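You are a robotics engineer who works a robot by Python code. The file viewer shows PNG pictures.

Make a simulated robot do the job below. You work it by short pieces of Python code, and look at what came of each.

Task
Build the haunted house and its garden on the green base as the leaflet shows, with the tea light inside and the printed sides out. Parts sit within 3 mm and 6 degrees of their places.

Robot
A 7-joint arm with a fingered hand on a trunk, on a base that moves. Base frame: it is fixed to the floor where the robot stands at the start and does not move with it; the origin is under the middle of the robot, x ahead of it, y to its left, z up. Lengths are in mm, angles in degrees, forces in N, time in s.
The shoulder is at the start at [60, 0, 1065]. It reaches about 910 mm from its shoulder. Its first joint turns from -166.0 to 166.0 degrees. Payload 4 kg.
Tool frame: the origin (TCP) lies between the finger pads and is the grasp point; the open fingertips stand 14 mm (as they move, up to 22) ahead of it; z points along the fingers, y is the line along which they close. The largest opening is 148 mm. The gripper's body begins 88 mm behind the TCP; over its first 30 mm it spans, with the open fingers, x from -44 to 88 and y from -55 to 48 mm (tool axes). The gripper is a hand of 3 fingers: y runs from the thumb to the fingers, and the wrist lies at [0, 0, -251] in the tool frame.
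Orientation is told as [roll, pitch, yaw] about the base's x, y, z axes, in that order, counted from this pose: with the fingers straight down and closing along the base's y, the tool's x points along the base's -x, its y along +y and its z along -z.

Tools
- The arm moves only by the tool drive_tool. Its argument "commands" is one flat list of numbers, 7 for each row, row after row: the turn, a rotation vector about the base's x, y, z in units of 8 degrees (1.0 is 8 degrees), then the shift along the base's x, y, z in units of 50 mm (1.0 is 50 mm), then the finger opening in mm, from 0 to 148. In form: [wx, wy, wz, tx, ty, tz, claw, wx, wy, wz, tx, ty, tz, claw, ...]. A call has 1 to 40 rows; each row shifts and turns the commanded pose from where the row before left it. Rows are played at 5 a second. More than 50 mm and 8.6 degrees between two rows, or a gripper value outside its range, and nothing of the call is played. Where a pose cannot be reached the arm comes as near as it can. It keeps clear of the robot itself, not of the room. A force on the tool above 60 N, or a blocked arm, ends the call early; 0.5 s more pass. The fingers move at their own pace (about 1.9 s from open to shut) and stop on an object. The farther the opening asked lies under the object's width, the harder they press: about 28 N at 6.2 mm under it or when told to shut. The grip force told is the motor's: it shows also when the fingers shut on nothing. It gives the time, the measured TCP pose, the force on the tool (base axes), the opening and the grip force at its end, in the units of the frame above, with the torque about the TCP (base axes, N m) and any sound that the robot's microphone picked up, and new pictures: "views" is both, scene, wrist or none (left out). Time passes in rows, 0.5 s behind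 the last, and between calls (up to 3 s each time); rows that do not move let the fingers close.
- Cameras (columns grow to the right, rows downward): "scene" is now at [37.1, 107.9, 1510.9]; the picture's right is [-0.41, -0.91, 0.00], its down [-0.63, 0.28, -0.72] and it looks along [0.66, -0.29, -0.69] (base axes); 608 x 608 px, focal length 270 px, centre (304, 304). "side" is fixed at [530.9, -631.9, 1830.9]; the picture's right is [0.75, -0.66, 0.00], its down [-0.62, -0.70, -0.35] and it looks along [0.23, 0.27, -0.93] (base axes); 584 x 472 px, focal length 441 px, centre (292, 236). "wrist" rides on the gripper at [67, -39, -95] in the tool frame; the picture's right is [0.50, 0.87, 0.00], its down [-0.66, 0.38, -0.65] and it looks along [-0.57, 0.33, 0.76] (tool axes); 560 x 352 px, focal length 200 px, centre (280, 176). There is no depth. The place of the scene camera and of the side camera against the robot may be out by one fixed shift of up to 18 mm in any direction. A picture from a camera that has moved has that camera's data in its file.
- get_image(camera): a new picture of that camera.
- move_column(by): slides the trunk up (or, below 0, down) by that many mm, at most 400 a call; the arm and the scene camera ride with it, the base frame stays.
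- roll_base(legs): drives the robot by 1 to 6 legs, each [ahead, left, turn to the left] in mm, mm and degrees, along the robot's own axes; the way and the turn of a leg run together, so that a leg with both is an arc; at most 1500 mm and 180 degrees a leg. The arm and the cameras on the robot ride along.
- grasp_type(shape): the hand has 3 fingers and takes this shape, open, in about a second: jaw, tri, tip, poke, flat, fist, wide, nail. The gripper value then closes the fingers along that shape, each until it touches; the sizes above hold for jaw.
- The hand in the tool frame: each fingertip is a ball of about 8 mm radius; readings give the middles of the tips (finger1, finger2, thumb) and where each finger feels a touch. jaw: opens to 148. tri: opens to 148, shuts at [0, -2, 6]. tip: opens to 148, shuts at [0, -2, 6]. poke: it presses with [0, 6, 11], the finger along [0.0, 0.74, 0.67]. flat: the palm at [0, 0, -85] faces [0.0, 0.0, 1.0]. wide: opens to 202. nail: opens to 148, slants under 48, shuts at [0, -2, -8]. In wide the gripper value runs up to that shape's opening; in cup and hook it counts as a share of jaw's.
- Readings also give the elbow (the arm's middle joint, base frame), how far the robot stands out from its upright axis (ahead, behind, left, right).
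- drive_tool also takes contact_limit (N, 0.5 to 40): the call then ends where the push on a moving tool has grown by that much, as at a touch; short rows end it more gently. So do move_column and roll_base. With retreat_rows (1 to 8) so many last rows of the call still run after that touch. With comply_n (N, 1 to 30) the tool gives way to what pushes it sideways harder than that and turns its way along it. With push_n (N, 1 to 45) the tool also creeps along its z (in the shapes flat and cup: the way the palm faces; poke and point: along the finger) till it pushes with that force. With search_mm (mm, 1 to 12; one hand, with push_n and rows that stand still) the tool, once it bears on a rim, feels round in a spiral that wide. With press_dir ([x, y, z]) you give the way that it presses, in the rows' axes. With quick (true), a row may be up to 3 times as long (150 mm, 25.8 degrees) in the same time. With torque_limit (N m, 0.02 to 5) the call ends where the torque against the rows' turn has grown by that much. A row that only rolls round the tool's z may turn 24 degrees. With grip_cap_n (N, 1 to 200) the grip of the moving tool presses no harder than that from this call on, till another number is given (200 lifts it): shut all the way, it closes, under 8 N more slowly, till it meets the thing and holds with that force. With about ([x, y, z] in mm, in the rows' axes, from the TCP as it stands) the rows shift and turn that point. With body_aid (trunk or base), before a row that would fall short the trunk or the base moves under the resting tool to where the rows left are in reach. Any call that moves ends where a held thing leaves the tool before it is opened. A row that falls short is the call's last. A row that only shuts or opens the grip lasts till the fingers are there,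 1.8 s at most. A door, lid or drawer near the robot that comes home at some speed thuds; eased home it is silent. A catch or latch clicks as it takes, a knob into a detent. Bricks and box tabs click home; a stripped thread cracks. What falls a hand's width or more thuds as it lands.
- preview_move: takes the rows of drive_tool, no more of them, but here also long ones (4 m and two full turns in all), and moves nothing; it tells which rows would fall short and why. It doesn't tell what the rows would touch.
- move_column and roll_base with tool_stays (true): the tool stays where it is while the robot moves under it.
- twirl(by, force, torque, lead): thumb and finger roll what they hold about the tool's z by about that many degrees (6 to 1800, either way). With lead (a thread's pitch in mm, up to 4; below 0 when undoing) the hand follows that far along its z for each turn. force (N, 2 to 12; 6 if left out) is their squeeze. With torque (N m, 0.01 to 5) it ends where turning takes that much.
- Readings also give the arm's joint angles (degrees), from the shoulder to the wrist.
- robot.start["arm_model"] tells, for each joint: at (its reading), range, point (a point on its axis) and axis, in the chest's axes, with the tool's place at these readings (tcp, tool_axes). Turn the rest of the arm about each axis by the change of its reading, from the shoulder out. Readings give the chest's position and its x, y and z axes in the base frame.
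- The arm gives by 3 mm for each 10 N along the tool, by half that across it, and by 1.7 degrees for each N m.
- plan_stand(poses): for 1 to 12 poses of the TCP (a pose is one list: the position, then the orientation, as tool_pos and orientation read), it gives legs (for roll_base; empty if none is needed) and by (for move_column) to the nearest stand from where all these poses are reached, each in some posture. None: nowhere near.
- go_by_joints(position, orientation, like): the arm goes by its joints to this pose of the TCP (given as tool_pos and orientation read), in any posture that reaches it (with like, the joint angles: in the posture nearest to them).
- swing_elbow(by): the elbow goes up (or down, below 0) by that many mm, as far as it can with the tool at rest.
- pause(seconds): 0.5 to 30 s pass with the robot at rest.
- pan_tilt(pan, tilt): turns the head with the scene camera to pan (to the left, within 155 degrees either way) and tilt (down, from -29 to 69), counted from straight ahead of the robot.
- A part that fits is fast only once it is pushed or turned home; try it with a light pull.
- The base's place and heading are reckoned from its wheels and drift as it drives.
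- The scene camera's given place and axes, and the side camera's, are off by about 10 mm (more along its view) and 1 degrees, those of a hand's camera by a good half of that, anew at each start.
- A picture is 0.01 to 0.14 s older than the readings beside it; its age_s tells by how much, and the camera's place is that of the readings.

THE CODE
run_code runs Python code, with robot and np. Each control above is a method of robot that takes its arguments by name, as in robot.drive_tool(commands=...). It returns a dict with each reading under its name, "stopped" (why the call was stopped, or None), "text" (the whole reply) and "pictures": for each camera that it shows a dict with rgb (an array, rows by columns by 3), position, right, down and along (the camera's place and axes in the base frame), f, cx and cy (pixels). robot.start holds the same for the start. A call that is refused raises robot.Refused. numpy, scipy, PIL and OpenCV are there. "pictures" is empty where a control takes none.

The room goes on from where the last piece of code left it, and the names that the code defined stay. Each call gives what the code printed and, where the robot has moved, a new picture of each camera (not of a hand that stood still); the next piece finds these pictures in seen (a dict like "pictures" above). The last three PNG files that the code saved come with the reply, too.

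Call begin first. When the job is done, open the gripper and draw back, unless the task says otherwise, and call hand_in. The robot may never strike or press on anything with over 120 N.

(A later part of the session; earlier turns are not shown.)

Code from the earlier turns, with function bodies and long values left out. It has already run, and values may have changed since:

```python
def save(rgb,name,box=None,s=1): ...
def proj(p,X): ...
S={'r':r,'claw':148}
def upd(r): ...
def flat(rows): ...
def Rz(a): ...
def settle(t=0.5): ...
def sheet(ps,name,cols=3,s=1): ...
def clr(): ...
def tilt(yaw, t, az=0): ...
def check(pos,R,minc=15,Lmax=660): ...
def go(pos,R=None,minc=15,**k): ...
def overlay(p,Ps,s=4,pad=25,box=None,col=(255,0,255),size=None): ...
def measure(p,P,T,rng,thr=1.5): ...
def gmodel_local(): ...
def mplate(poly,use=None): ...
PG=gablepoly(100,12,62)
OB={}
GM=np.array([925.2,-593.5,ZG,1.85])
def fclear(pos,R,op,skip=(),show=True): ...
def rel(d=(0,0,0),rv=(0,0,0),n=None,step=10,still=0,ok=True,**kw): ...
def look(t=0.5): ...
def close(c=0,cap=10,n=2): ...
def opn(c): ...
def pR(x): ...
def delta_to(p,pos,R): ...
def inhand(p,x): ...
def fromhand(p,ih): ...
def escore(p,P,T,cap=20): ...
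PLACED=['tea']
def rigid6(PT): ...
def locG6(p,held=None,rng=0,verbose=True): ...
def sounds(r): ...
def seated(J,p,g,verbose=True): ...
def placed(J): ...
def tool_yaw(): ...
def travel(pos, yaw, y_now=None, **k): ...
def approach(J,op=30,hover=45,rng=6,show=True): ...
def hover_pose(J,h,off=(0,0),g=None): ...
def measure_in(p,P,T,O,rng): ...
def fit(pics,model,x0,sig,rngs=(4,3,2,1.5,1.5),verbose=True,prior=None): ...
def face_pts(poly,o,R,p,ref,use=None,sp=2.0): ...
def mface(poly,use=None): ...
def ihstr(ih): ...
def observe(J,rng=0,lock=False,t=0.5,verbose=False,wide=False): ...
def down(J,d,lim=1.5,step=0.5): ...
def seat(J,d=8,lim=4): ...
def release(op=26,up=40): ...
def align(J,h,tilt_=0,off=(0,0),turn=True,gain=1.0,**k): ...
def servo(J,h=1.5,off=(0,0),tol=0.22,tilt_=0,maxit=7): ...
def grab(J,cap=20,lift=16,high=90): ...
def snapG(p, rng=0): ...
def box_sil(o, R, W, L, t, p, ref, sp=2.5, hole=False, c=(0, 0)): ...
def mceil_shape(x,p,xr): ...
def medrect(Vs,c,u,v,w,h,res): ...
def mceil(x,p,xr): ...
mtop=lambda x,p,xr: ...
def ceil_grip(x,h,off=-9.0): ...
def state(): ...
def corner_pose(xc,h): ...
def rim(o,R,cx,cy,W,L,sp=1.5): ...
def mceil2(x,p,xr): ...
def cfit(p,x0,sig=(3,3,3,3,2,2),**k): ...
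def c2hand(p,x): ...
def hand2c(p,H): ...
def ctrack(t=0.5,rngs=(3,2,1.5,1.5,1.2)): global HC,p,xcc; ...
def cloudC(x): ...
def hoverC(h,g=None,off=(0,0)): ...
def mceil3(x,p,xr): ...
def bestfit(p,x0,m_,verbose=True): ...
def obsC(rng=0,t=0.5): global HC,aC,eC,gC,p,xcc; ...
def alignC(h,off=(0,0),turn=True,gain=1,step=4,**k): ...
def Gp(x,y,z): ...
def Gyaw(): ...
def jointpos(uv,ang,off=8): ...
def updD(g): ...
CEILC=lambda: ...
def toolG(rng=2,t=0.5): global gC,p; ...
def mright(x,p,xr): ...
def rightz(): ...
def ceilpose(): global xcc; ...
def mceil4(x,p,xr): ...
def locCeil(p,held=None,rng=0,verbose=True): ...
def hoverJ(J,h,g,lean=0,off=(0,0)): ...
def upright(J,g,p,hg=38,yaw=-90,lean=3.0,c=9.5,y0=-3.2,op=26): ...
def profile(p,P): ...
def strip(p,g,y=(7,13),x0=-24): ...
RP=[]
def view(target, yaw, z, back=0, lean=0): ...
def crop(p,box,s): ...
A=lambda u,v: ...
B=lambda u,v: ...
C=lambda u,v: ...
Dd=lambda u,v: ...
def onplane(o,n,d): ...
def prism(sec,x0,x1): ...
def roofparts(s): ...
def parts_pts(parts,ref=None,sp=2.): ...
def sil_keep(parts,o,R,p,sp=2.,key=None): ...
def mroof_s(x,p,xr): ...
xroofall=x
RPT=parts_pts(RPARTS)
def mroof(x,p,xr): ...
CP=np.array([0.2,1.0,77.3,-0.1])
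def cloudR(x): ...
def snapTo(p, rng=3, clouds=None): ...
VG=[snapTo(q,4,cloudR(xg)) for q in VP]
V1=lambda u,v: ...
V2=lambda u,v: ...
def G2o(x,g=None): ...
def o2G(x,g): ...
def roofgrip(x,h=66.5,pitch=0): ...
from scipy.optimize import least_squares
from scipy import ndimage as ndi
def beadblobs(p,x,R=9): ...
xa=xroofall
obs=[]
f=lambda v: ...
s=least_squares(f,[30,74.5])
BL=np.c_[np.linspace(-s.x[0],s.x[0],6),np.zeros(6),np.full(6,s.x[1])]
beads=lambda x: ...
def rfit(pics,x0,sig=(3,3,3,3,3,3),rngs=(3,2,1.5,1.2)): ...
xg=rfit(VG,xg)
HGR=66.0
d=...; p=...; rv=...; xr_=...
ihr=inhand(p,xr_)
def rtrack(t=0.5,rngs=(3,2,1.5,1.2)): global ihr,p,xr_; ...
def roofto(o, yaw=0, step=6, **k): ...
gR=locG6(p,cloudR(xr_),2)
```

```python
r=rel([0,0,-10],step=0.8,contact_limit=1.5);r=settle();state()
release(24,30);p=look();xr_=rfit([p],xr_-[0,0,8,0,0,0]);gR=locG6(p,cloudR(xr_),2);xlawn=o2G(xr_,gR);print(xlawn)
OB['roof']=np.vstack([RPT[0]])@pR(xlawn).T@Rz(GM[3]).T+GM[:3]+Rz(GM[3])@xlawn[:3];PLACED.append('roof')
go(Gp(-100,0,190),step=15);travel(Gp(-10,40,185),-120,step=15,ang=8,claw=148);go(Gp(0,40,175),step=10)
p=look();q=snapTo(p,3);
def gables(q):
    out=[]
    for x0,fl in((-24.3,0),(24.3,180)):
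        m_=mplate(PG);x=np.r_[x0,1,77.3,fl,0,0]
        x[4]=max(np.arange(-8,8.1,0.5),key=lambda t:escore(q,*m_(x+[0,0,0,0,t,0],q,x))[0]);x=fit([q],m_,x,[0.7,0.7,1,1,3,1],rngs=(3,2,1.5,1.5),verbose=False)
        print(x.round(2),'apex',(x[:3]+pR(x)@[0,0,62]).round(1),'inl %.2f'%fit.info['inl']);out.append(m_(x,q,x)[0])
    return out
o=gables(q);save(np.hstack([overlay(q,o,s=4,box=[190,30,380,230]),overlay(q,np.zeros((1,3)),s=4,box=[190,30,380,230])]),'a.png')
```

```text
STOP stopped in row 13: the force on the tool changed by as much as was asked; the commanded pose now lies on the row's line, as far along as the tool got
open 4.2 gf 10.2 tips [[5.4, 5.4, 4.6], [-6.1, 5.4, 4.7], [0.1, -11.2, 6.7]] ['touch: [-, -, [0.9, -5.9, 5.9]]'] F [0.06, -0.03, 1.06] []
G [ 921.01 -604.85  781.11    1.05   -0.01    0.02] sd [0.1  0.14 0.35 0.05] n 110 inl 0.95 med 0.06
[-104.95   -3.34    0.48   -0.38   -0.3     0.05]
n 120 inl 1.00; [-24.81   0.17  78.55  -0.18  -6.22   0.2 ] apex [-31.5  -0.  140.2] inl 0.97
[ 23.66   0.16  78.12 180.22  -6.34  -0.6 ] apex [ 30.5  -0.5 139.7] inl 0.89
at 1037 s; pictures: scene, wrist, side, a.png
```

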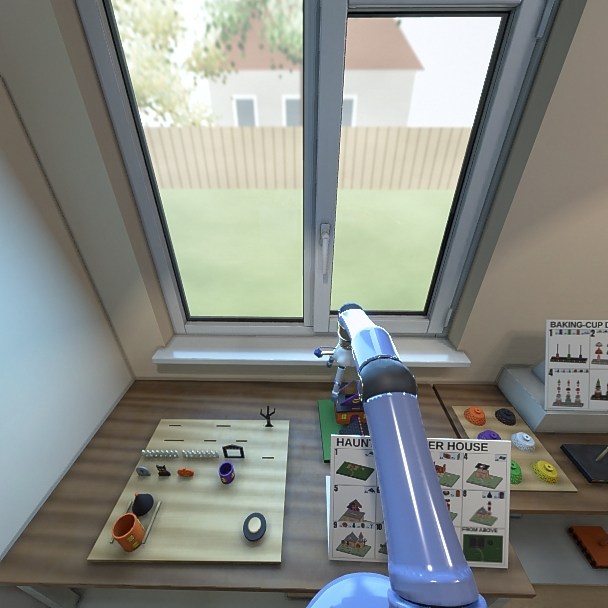

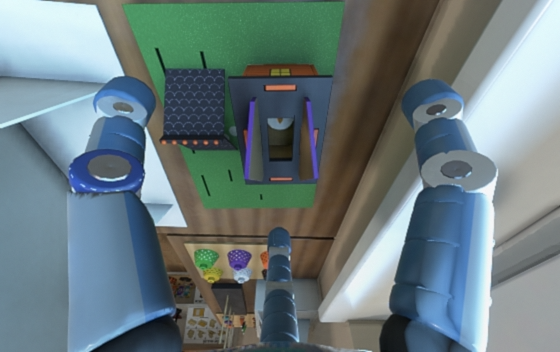

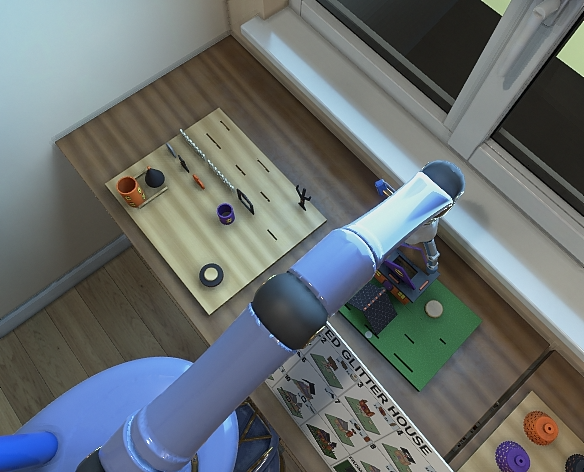

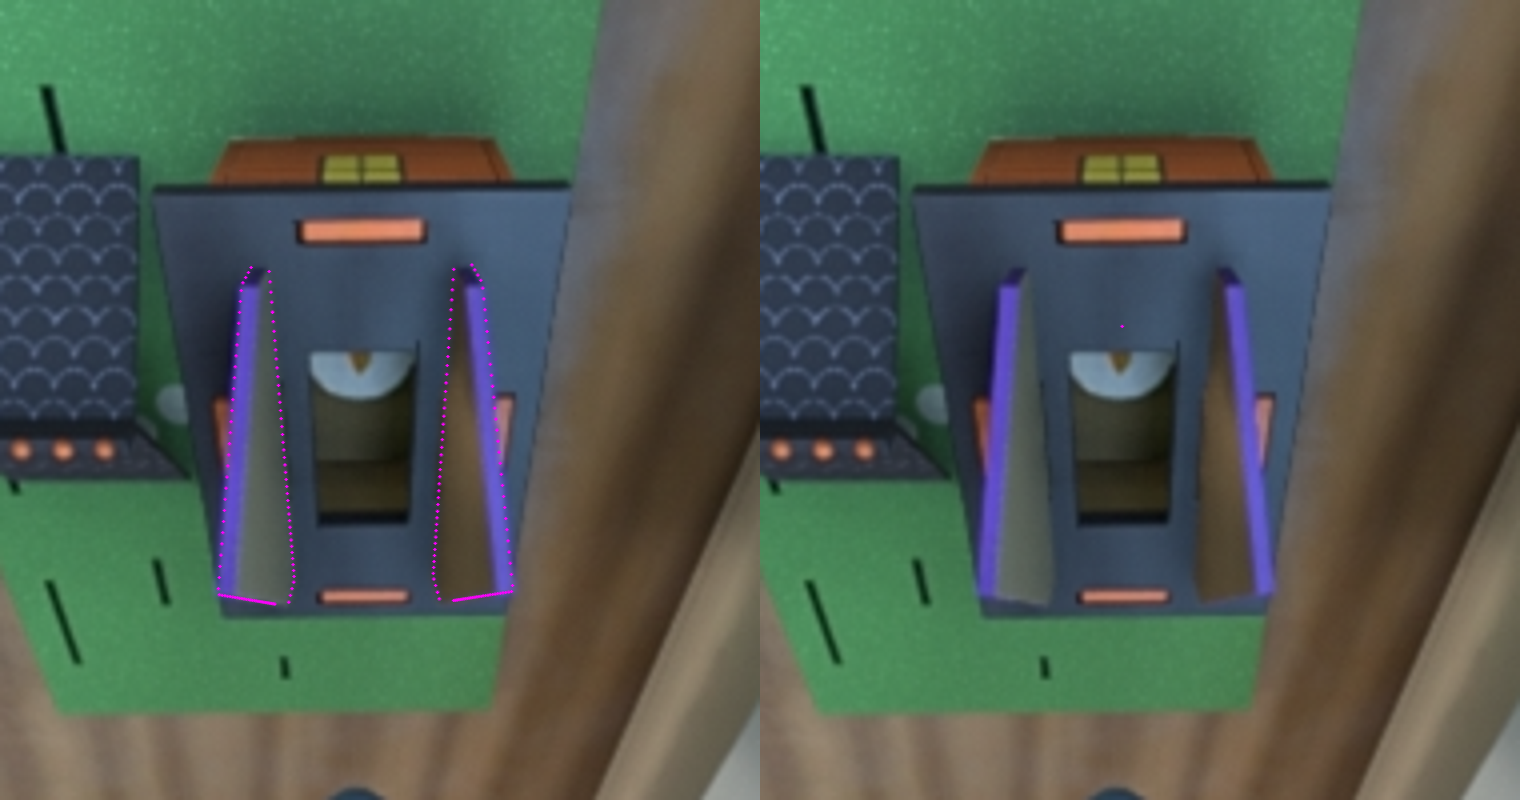

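```python
def locViaG(p,held=None,rng=0,verbose=False):
    g=locG6(p,held,rng,False);gi=locG6.info
    if gi['n']>60 and gi['inl']>0.7: updD(g)
    else: print('poor',gi)
    return np.r_[g[:3]+pR(g)@CP[:3],g[3]+CP[3],g[4:]]
CP=np.array([-0.3,0.3,77.6,-0.1])
Jb=dict(name='gback',slot=(24.2,0,36.8,0,0),flip=180,poly0=PG,loc=locViaG);Jf=dict(name='gfront',slot=(-24.2,0,36.8,0,0),flip=0,poly0=PG,loc=locViaG)
go(Gp(26,0,175),tilt(-90+Gyaw(),3),claw=40,step=10,ang=6)
p=look();g=locViaG(p,None,3);upright(Jb,g,p,hg=43,op=40)
p=look();q=snapTo(p,2);o=gables(q)
go(Gp(-21,0,172),tilt(-90+Gyaw(),0),claw=36,step=10,ang=6)
p=look();g=locViaG(p,None,3);upright(Jf,g,p,hg=42,lean=0,op=36)
travel(Gp(0,40,180),-120,step=15,ang=8);opn(148)
p=look();q=snapTo(p,3);o=gables(q);save(np.hstack([overlay(q,o,s=4,box=[190,30,380,230]),overlay(q,np.zeros((1,3)),s=4,box=[190,30,380,230])]),'a.png')
```

```text
[  1.97  -0.66 -50.02] [-0.21  0.21 -0.01] 651.9879225006586
[-0.67  0.95 -0.01]
open 11.2 gf 7.9 tips [[5.9, 4.3, 2.8], [-7.0, 4.1, 2.5], [-0.2, -11.8, 5.4]] ['touch: [[4.4, -0.3, 3.0], [-4.3, 0.1, 2.8], [0.2, -6.9, 4.5]]'] F [-0.39, -0.39, -0.22] []
n 77 inl 1.00; [-25.43   1.11  77.02  -1.33   1.7    0.13] apex [-23.6   0.9 139. ] inl 0.80
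[ 24.07   1.42  76.04 180.4    1.25   0.89] apex [ 22.7   2.4 138. ] inl 0.90
[  2.11   0.35 -45.78] [-0.07  0.41 -0.03] 618.0148183514866
[-0.71  0.4  -0.37]
open 9.6 gf 3.9 tips [[8.2, 4.0, 4.0], [-8.0, 4.8, 3.6], [-0.8, -12.8, 5.1]] ['touch: [[7.1, -2.0, 5.8], [-8.2, -2.1, 4.3], [-0.3, -5.8, 4.2]]'] F [-0.35, -0.13, 0.13] []
n 123 inl 1.00; [-24.08   0.41  78.14  -0.4    0.52  -0.32] apex [-23.5   0.8 140.1] inl 0.85
[ 24.23   0.96  77.31 180.57   4.22  -1.21] apex [ 19.7  -0.4 139.1] inl 0.76
at 1075 s; pictures: scene, wrist, side, a.png
```

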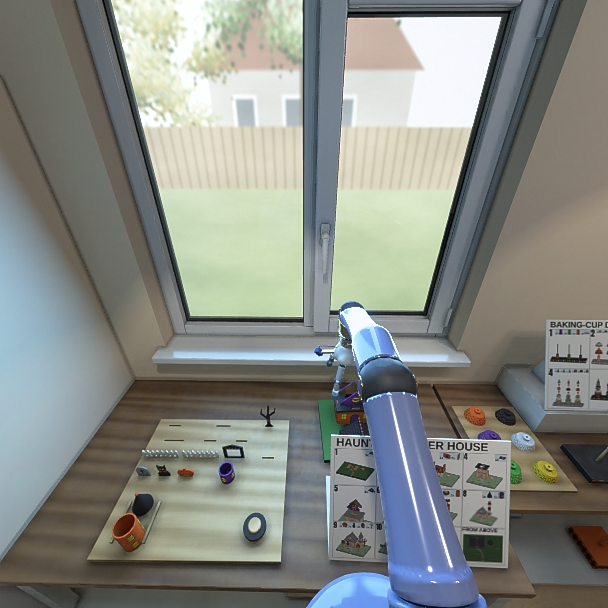

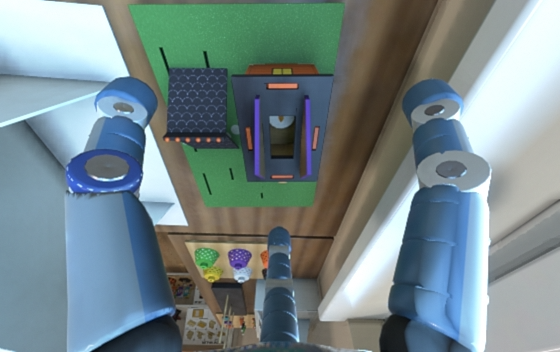

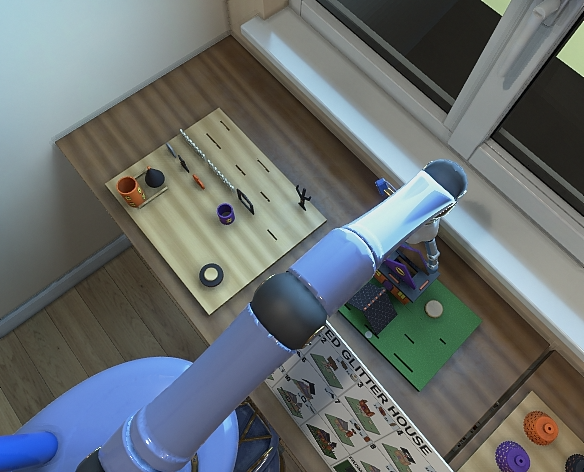

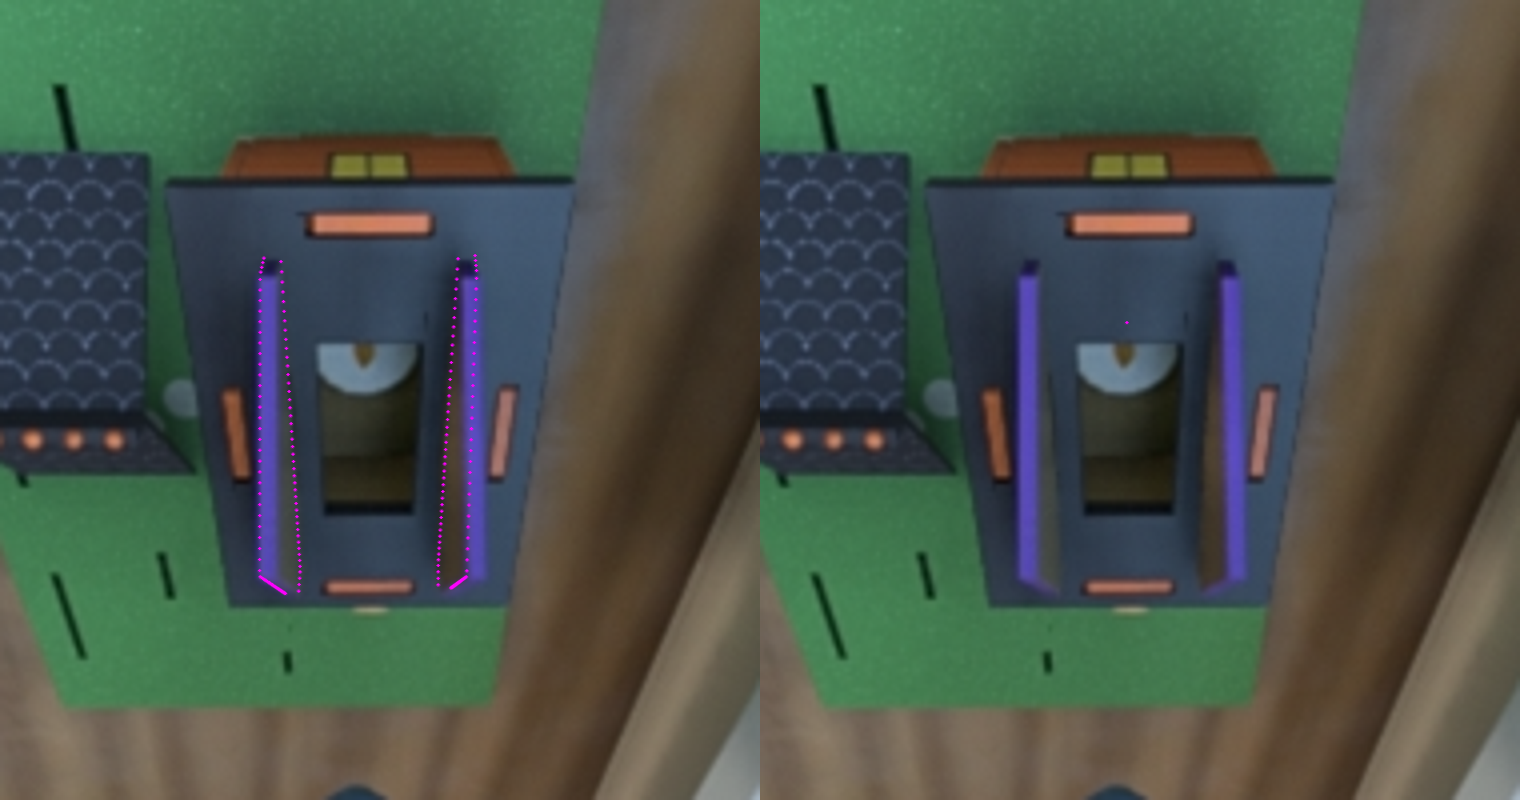

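```python
travel(Gp(-60,0,200),-40,step=15,ang=8,claw=24);travel(Gp(-105,0,185),0,step=15,ang=8)
xr_=G2o(xlawn);pos,R=roofgrip(xr_,HGR,0);fclear(pos,R,24,skip=('roof',));go(pos+[0,0,22],R,step=12)
p=look();xr_=rfit([p],xr_);print(fit.info)
d,rv=delta_to(p,*roofgrip(xr_,HGR,0));rel([d[0],d[1],0],rv);rel([0,0,d[2]],step=3,contact_limit=2,ok=False)
for it in range(3):
    p=look();xr_=rfit([p],xr_);d,rv=delta_to(p,*roofgrip(xr_,HGR,0));print(d,fit.info)
    if np.hypot(d[0],d[1])<0.8 and abs(d[2])<0.8: break
    rel(d*0.9)
ihr=inhand(p,xr_);close(0,10);rtrack();rel([0,0,10],step=2);rtrack();state()
PLACED.remove('roof');del OB['roof']
gR=locG6(p,cloudR(xr_),2);updD(gR)
roofto([-104,0.4,100],step=7);rtrack();state();gR=locG6(p,cloudR(xr_),2);updD(gR);print(o2G(xr_,gR))
```

```text
finger clearance {'ceil': 21.4, 'gfront': 25.5, 'front': 28.0, 'sideL': 48.9}
{'n': 172, 'inl': 0.7732558139534884, 'bead': 0.1518628259171903, 'nb': [4]}
[0.4  0.84 0.72] {'n': 153, 'inl': 0.6797385620915033, 'bead': 0.17502998795138666, 'nb': [4]}
[-0.62 -0.2  -0.05] {'n': 166, 'inl': 0.8192771084337349, 'bead': 0.05953894071886454, 'nb': [4]}
open 5.2 gf 10.1 tips [[5.4, 4.8, 4.9], [-6.9, 4.6, 3.5], [0.6, -11.0, 5.7]] F [-0.22, 0.12, 0.09] ['touch: [[2.7, 1.1, 5.2], [-4.4, 2.7, 4.8], [0.1, -6.2, 6.5]]']
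roof [ 816.52 -609.8   781.3     1.23   -0.22    0.99] | pinch pt in tool [-0.21 -3.51  5.  ] up [ 0.48 -0.99] inl 0.86 n 172 [4]
roof [ 817.54 -609.74  792.14    1.58    0.15    1.76] | pinch pt in tool [-0.19 -3.87  5.37] up [ 0.03 -1.75] inl 0.90 n 173 [4]
open 5.0 gf 10.1 tips [[5.9, 4.3, 5.9], [-6.8, 3.8, 3.4], [-0.4, -11.9, 6.5]] ['touch: [[3.7, -0.2, 6.3], [-5.0, 0.7, 5.4], [0.0, -7.2, 5.5]]'] F [-0.22, -0.43, -0.35] []
G [ 922.39 -605.85  781.19    1.01   -0.      0.01] sd [0.08 0.12 0.31 0.04] n 115 inl 0.97 med 0.05
roof [ 819.38 -607.49  882.58    0.62   -0.99   -0.38] | pinch pt in tool [-0.53 -3.92  5.08] up [ 1.1  -1.57] inl 0.69 n 173 [6]
open 5.7 gf 10.2 tips [[5.4, 4.0, 5.2], [-6.8, 3.8, 3.4], [-0.4, -11.9, 6.5]] ['touch: [[4.5, 0.5, 6.6], [-6.0, 0.3, 5.3], [-0.3, -6.2, 6.4]]'] F [-0.25, 0.09, 0.04] []
G [ 920.99 -605.6   780.99    0.93   -0.01    0.04] sd [0.09 0.15 0.43 0.05] n 158 inl 0.99 med 0.06
[-101.62   -0.18  101.61   -0.31   -0.99   -0.41]
at 1093 s; pictures: scene, wrist, side
```

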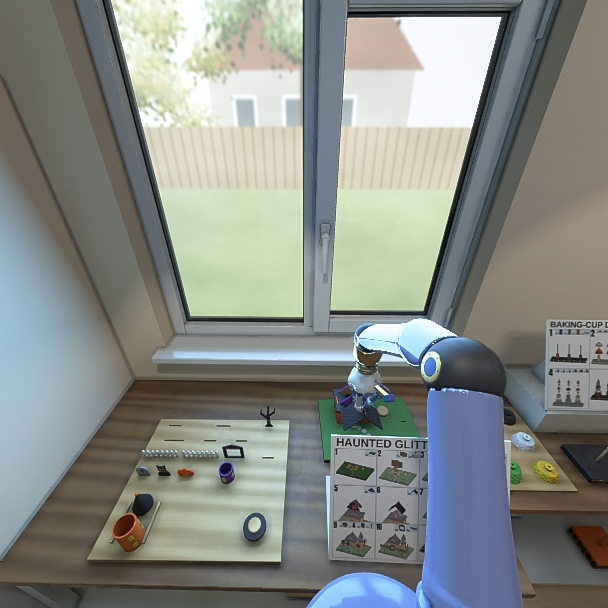

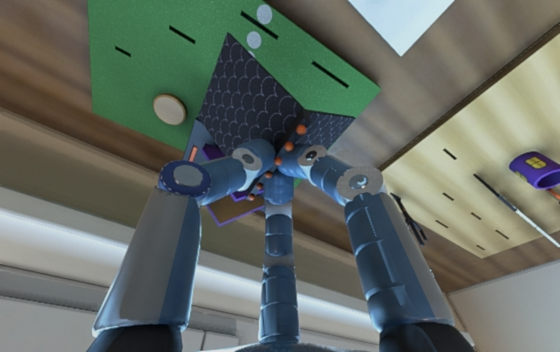

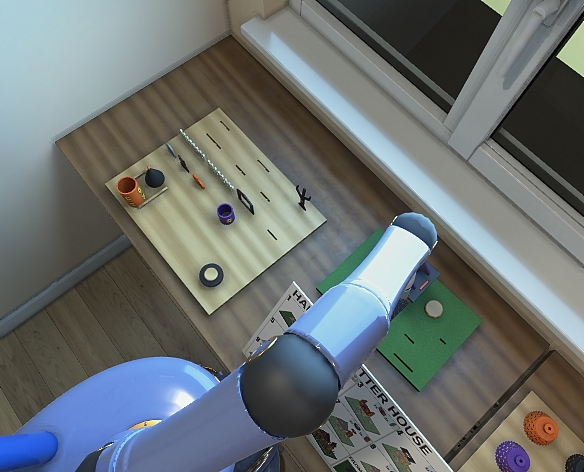

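```python
roofto([0,0.4,101],step=6);obsR(2)
roofto([0,0.4,86.5],step=3);obsR(2);state()
showR()
```

```text
Traceback (most recent call last):
  File "code146", line 1, in <module>
    roofto([0,0.4,101],step=6);obsR(2)
                               ^^^^
NameError: name 'obsR' is not defined
at 1097 s; pictures: scene, wrist, side
```

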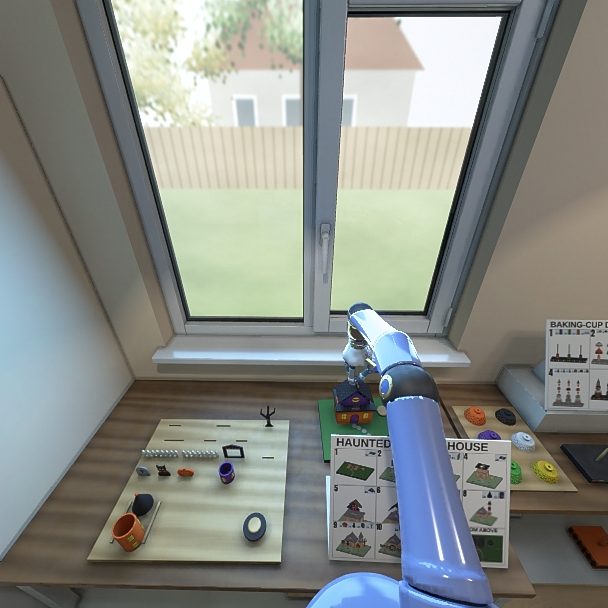

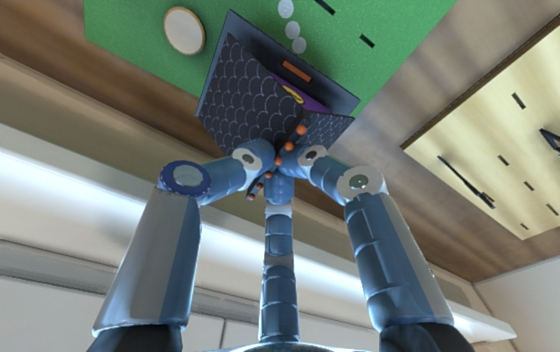

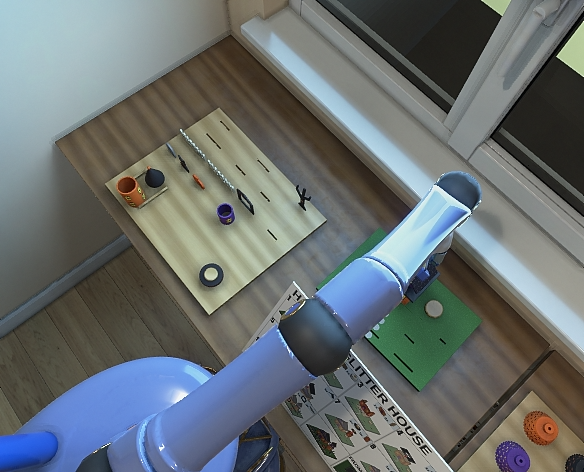

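```python
def obsR(rng=0):
    global gR,eR,aR
    rtrack();gR=locG6(p,cloudR(xr_),rng,False);gi=locG6.info
    if gi['n']>60 and gi['inl']>0.7: updD(gR)
    x=o2G(xr_,gR);eR=x[:3]+pR(x)@[0,0,57.7]-[0,0,77.6+62];aR=x[3:]
    print('ROOF inner apex rel nominal',eR.round(2),'ypr',aR.round(2),'G n',gi['n'],'inl %.2f'%gi['inl'],'sd',gi['sd'][:4],'F',S['r']['mean force'])
def showR():
    m=rigid6(gmodel_local());cx=G2o(np.r_[CP,0,0],gR);gx=G2o(np.r_[CP[:3]+[-24.2,0,0],0,0,0],gR)
    save(overlay(p,[mroof(xr_,p,xr_)[0],beads(xr_),m(gR,p,gR)[0],mceil4(cx,p,cx)[0][:230],mplate(PG)(gx,p,gx)[0]],s=5,box=[150,0,420,220],col=(0,255,255)),'a.png')
obsR(2)
roofto([0,0.4,86.5],step=3);obsR(2);state()
showR()
```

```text
roof [ 920.87 -604.84  880.58    0.61    0.14   -0.08] | pinch pt in tool [-0.61 -3.95  5.45] up [ 0.83 -1.51] inl 0.81 n 167 [6]
ROOF inner apex rel nominal [-0.29  0.36 17.64] ypr [-0.48  0.16 -0.07] G n 74 inl 0.97 sd [0.09 0.22 0.65 0.13] F [-0.12, -0.28, -0.46]
roof [ 920.47 -605.03  870.15    0.95    0.32   -0.09] | pinch pt in tool [-0.54 -4.02  5.39] up [ 0.63 -1.53] inl 0.83 n 172 [5]
ROOF inner apex rel nominal [0.02 0.64 6.86] ypr [-0.16  0.33 -0.09] G n 76 inl 1.00 sd [0.09 0.21 0.6  0.12] F [-0.11, -0.23, -0.3]
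open 5.7 gf 9.3 tips [[5.4, 4.0, 5.2], [-8.1, 3.9, 4.1], [-0.4, -11.9, 6.5]] ['touch: [[4.0, -0.4, 5.7], [-6.3, -0.5, 4.8], [0.2, -7.6, 6.1]]'] F [-0.11, -0.23, -0.3] []
at 1100 s; pictures: scene, wrist, side, a.png
```

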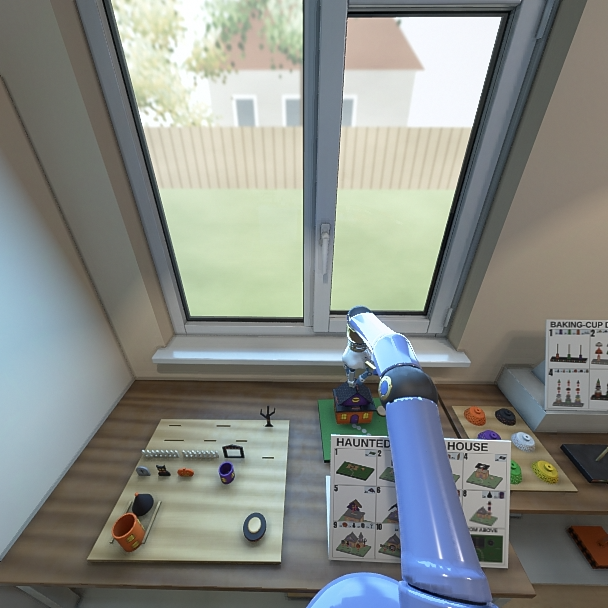

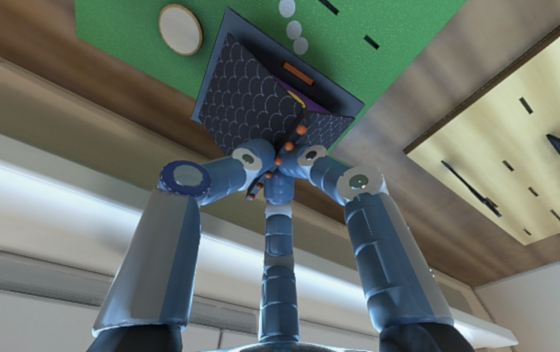

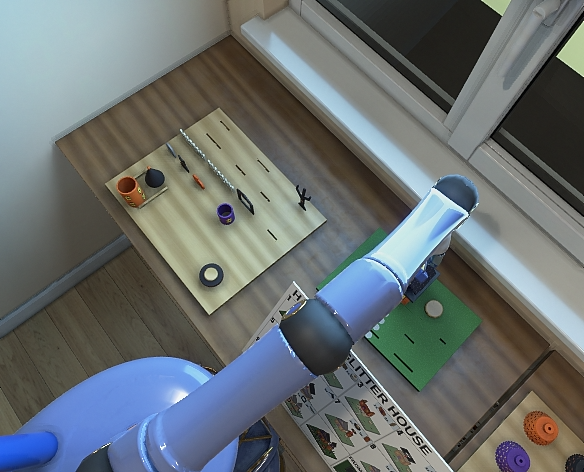

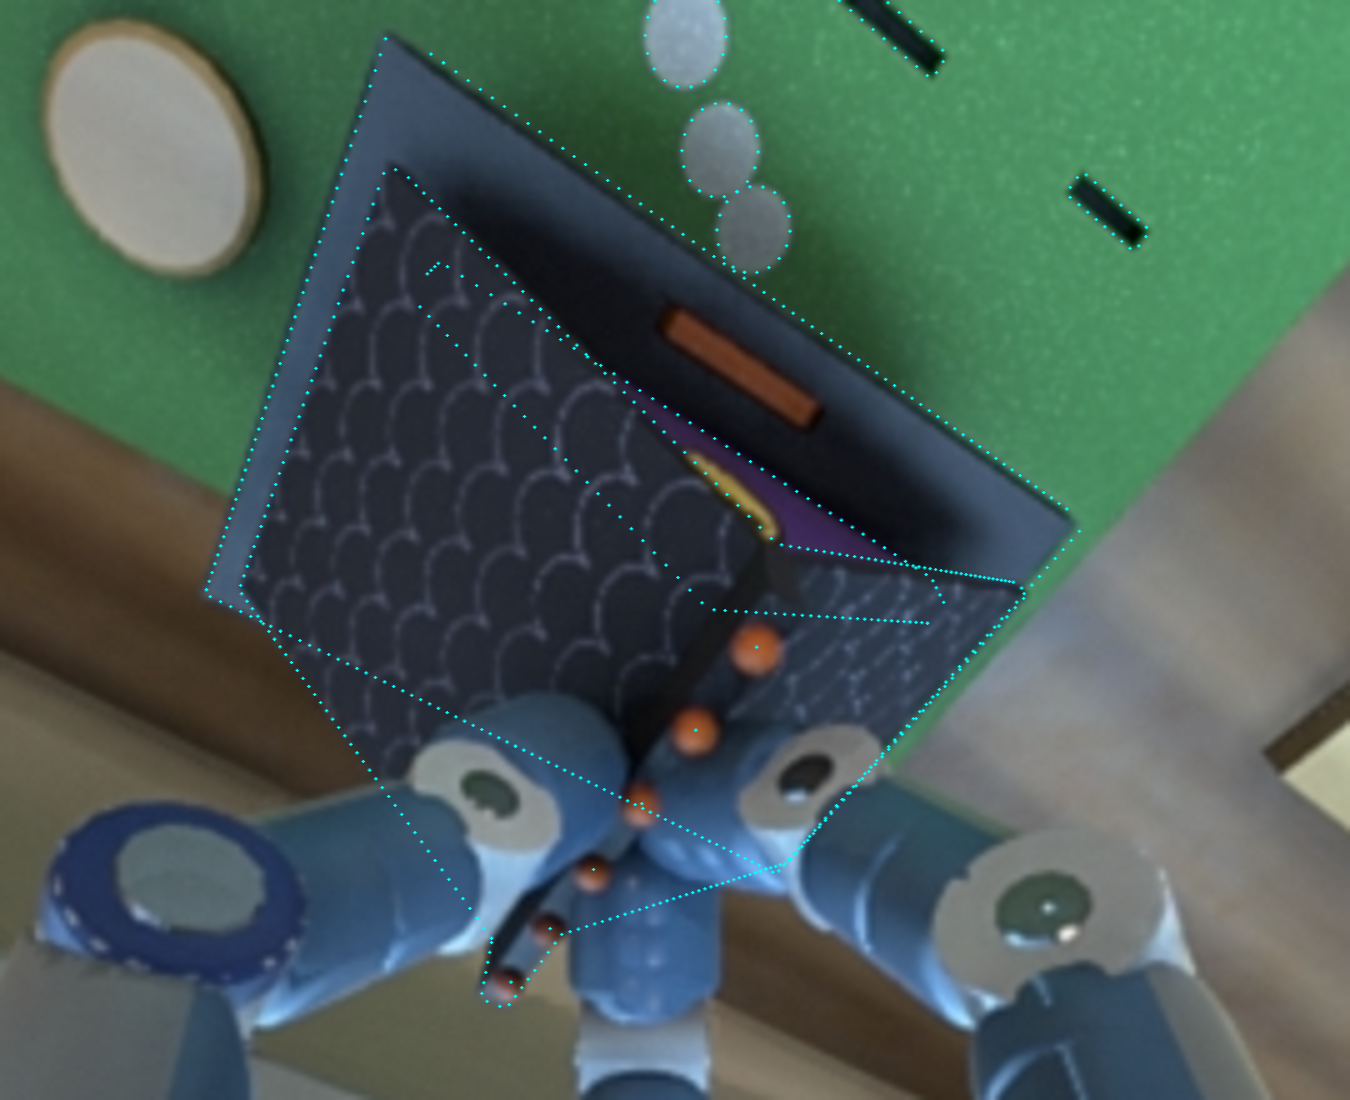

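```python
r=rel([0.2,0,-9.5],step=0.6,contact_limit=1.2);obsR();state()
if eR[2]<1.5:
    S['claw']=24;upd(robot.drive_tool(commands=flat([[0]*6+[c] for c in np.linspace(6,24,8)])));settle(0.6);print(sounds(S['r']))
    rel([0,0,35],step=4);p=look();xr_=rfit([p],xr_);gR=locG6(p,cloudR(xr_),2);xg=o2G(xr_,gR);print(xg,fit.info)
    showR()
```

```text
STOP stopped in row 14: the force on the tool changed by as much as was asked; the commanded pose now lies on the row's line, as far along as the tool got
roof [ 922.91 -606.43  862.42    0.88   -0.48   -0.25] | pinch pt in tool [-0.7  -4.03  5.53] up [ 1.42 -1.38] inl 0.76 n 169 [6]
ROOF inner apex rel nominal [ 0.54 -0.01 -0.62] ypr [-0.14 -0.46 -0.24] G n 74 inl 1.00 sd [0.09 0.21 0.6  0.12] F [-0.03, -0.29, 0.97]
open 5.4 gf 10.2 tips [[5.4, 4.0, 5.2], [-8.1, 3.9, 4.1], [-0.4, -11.9, 6.5]] ['touch: [[3.2, -0.3, 6.9], [-6.2, -0.1, 5.1], [0.3, -6.5, 5.8]]'] F [-0.03, -0.29, 0.97] []
[]
G [ 919.83 -605.44  781.21    0.98   -0.01   -0.01] sd [0.09 0.22 0.64 0.13] n 79 inl 0.97 med 0.05
[-0.12 -0.57 82.62  1.86 -0.26 -0.07] {'n': 79, 'inl': 0.9746835443037974, 'med': 0.05285537343567249, 'sd': array([0.09, 0.22, 0.64, 0.13, 0.12, 0.12])}
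at 1109 s; pictures: scene, wrist, side, a.png
```

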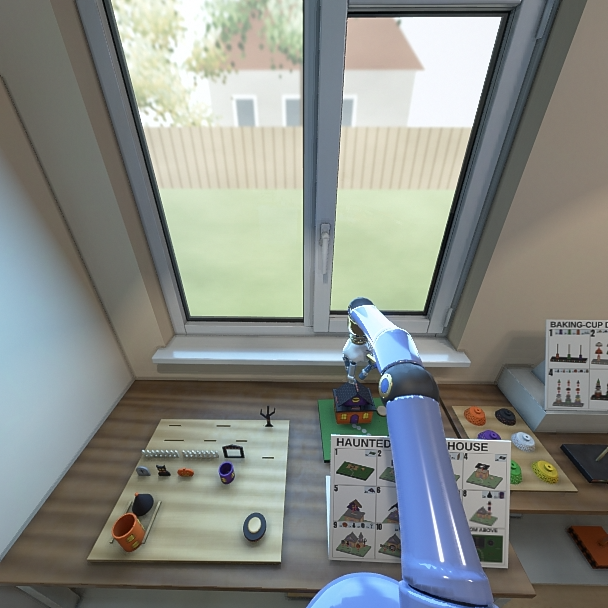

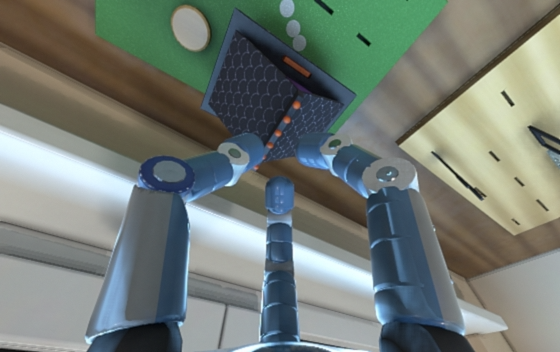

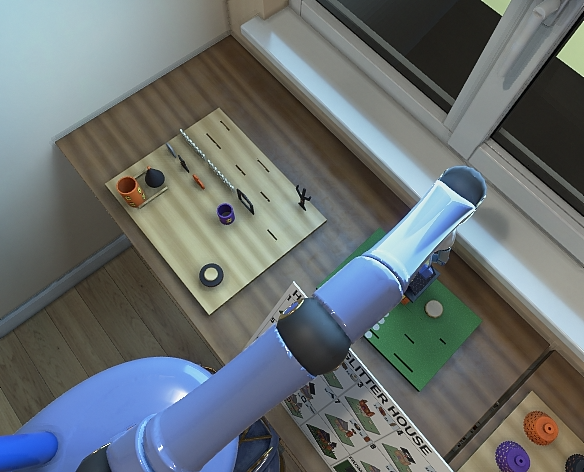

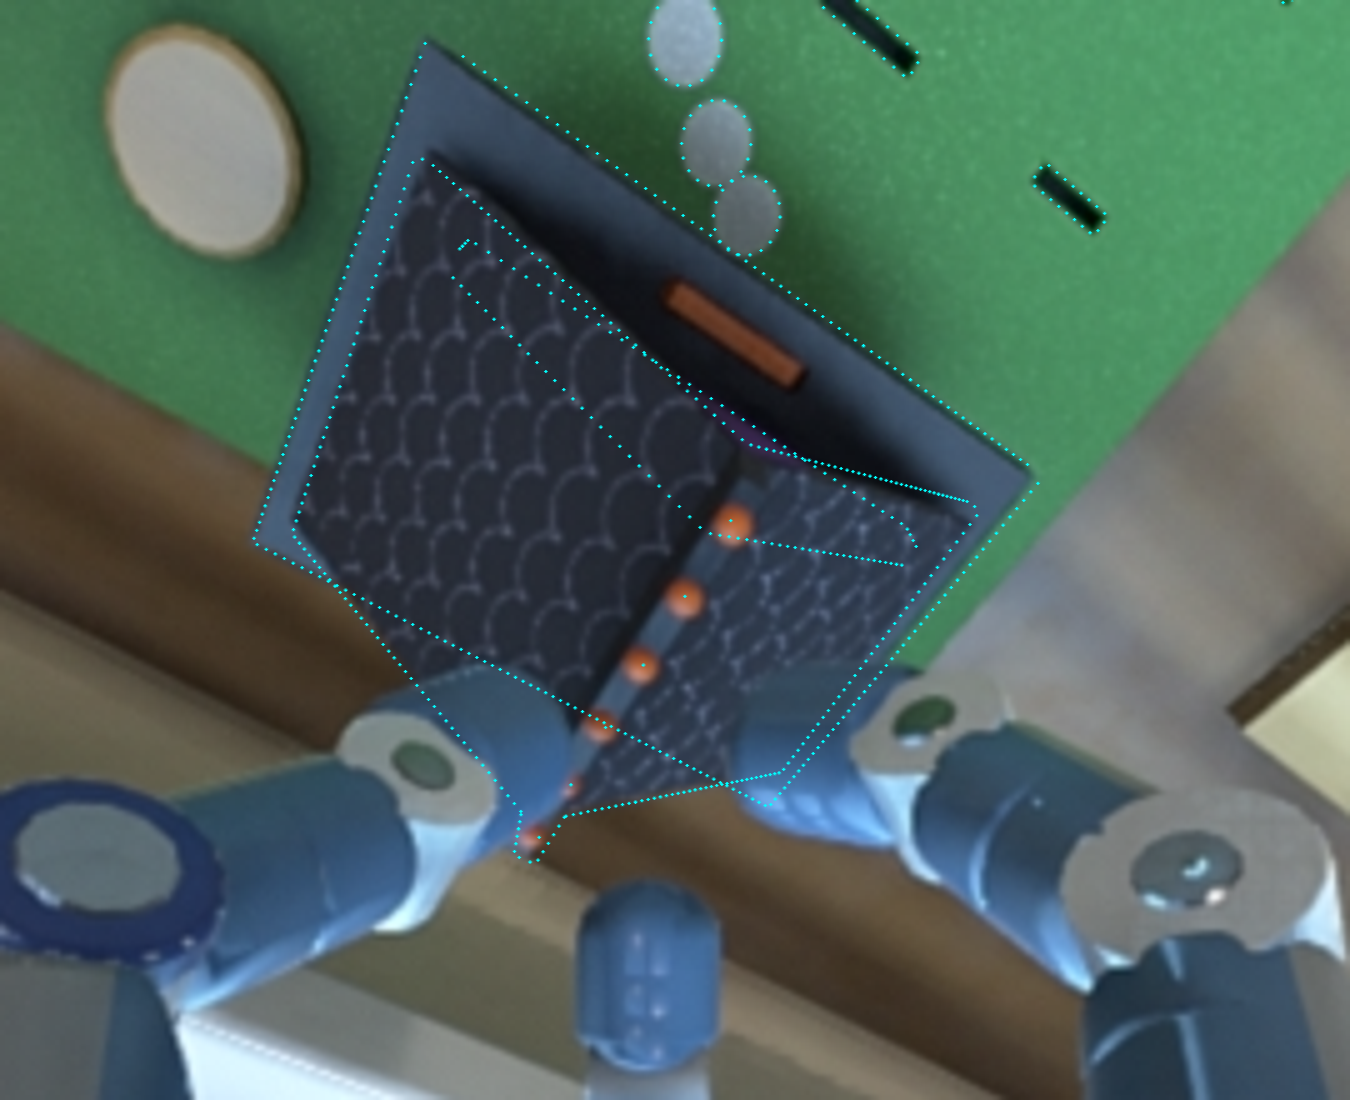

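```python
go(Gp(-10,0,205),step=12);opn(148);VP=[]
travel(Gp(-45,0,190),-30,step=15,ang=8);VP.append(look())
travel(Gp(-5,45,190),-120,step=15,ang=8);VP.append(look())
travel(Gp(-10,-60,195),-30,step=20,ang=8);travel(Gp(-5,-85,190),50,step=15,ang=8);VP.append(look())
xg=np.array([0,0.3,82,0,0,0.]);VG=[snapTo(q,3,cloudR(G2o(xg))) for q in VP]
xg=rfit(VG,xg);print(xg,fit.info)
sheet([overlay(q,[mroof(xg,q,xg)[0],beads(xg)],size=(520,520),pad=22,col=(0,255,255)) for q in VG],'a.png',3)
```

```text
n 160 inl 0.99; n 298 inl 1.00; n 261 inl 1.00; [ 0.15 -0.7  82.13 -0.98 -0.12 -0.23] {'n': 541, 'inl': 0.7338262476894639, 'bead': 0.3240369784702542, 'nb': [6, 6, 5]}
at 1123 s; pictures: scene, wrist, side, a.png
```

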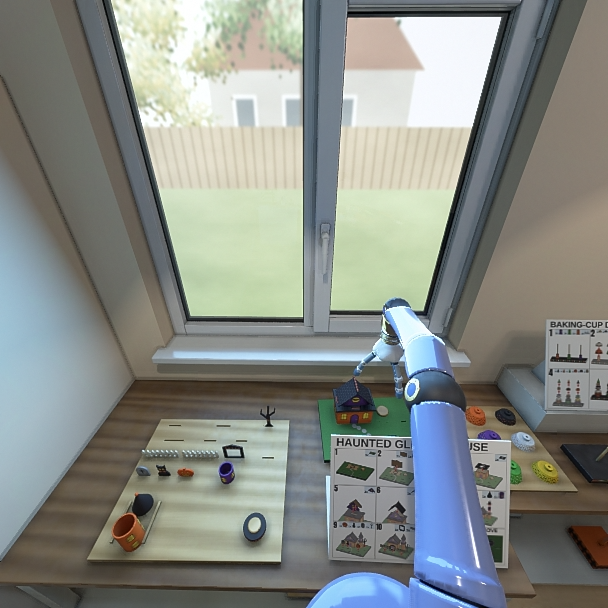

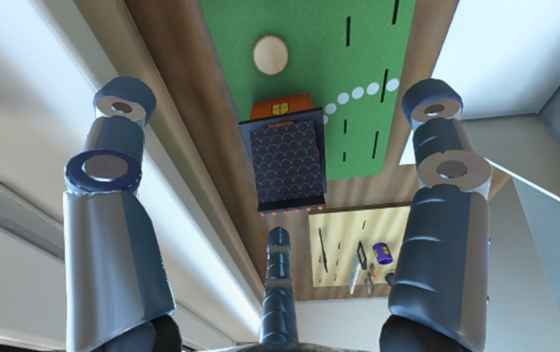

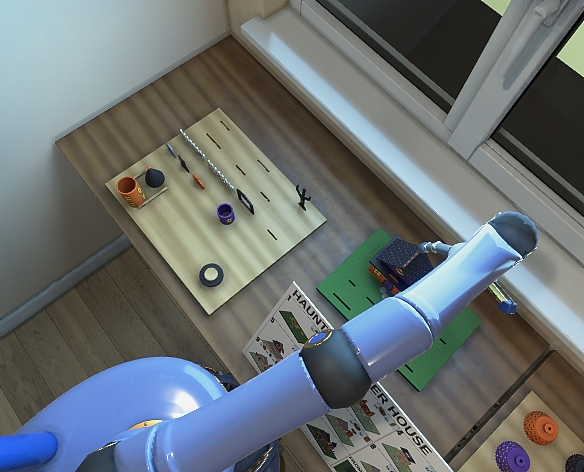

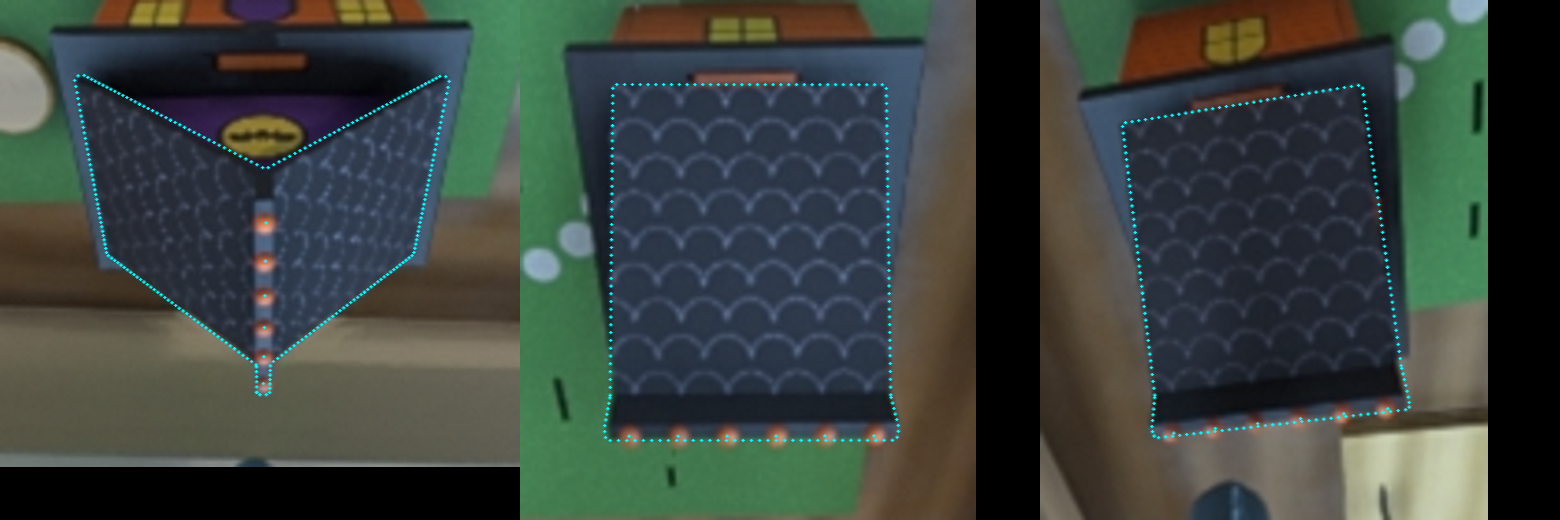

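```python
OB['roof']=RPT[0]@Rz(GM[3]).T+GM[:3]+[0,0,82];PLACED.append('roof')
def mpegtop(x,p,xr):
    a=np.linspace(0,2*np.pi,60,endpoint=False);return np.c_[x[0]+x[3]*np.cos(a),x[1]+x[3]*np.sin(a),np.full(60,x[2])],np.c_[-np.sin(a),np.cos(a),0*a]
save(np.hstack([crop(VG[2],(240,25,300,85),12),crop(VG[0],(170,85,230,145),12)]),'a.png')
```

```text
at 1123 s; pictures: a.png
```

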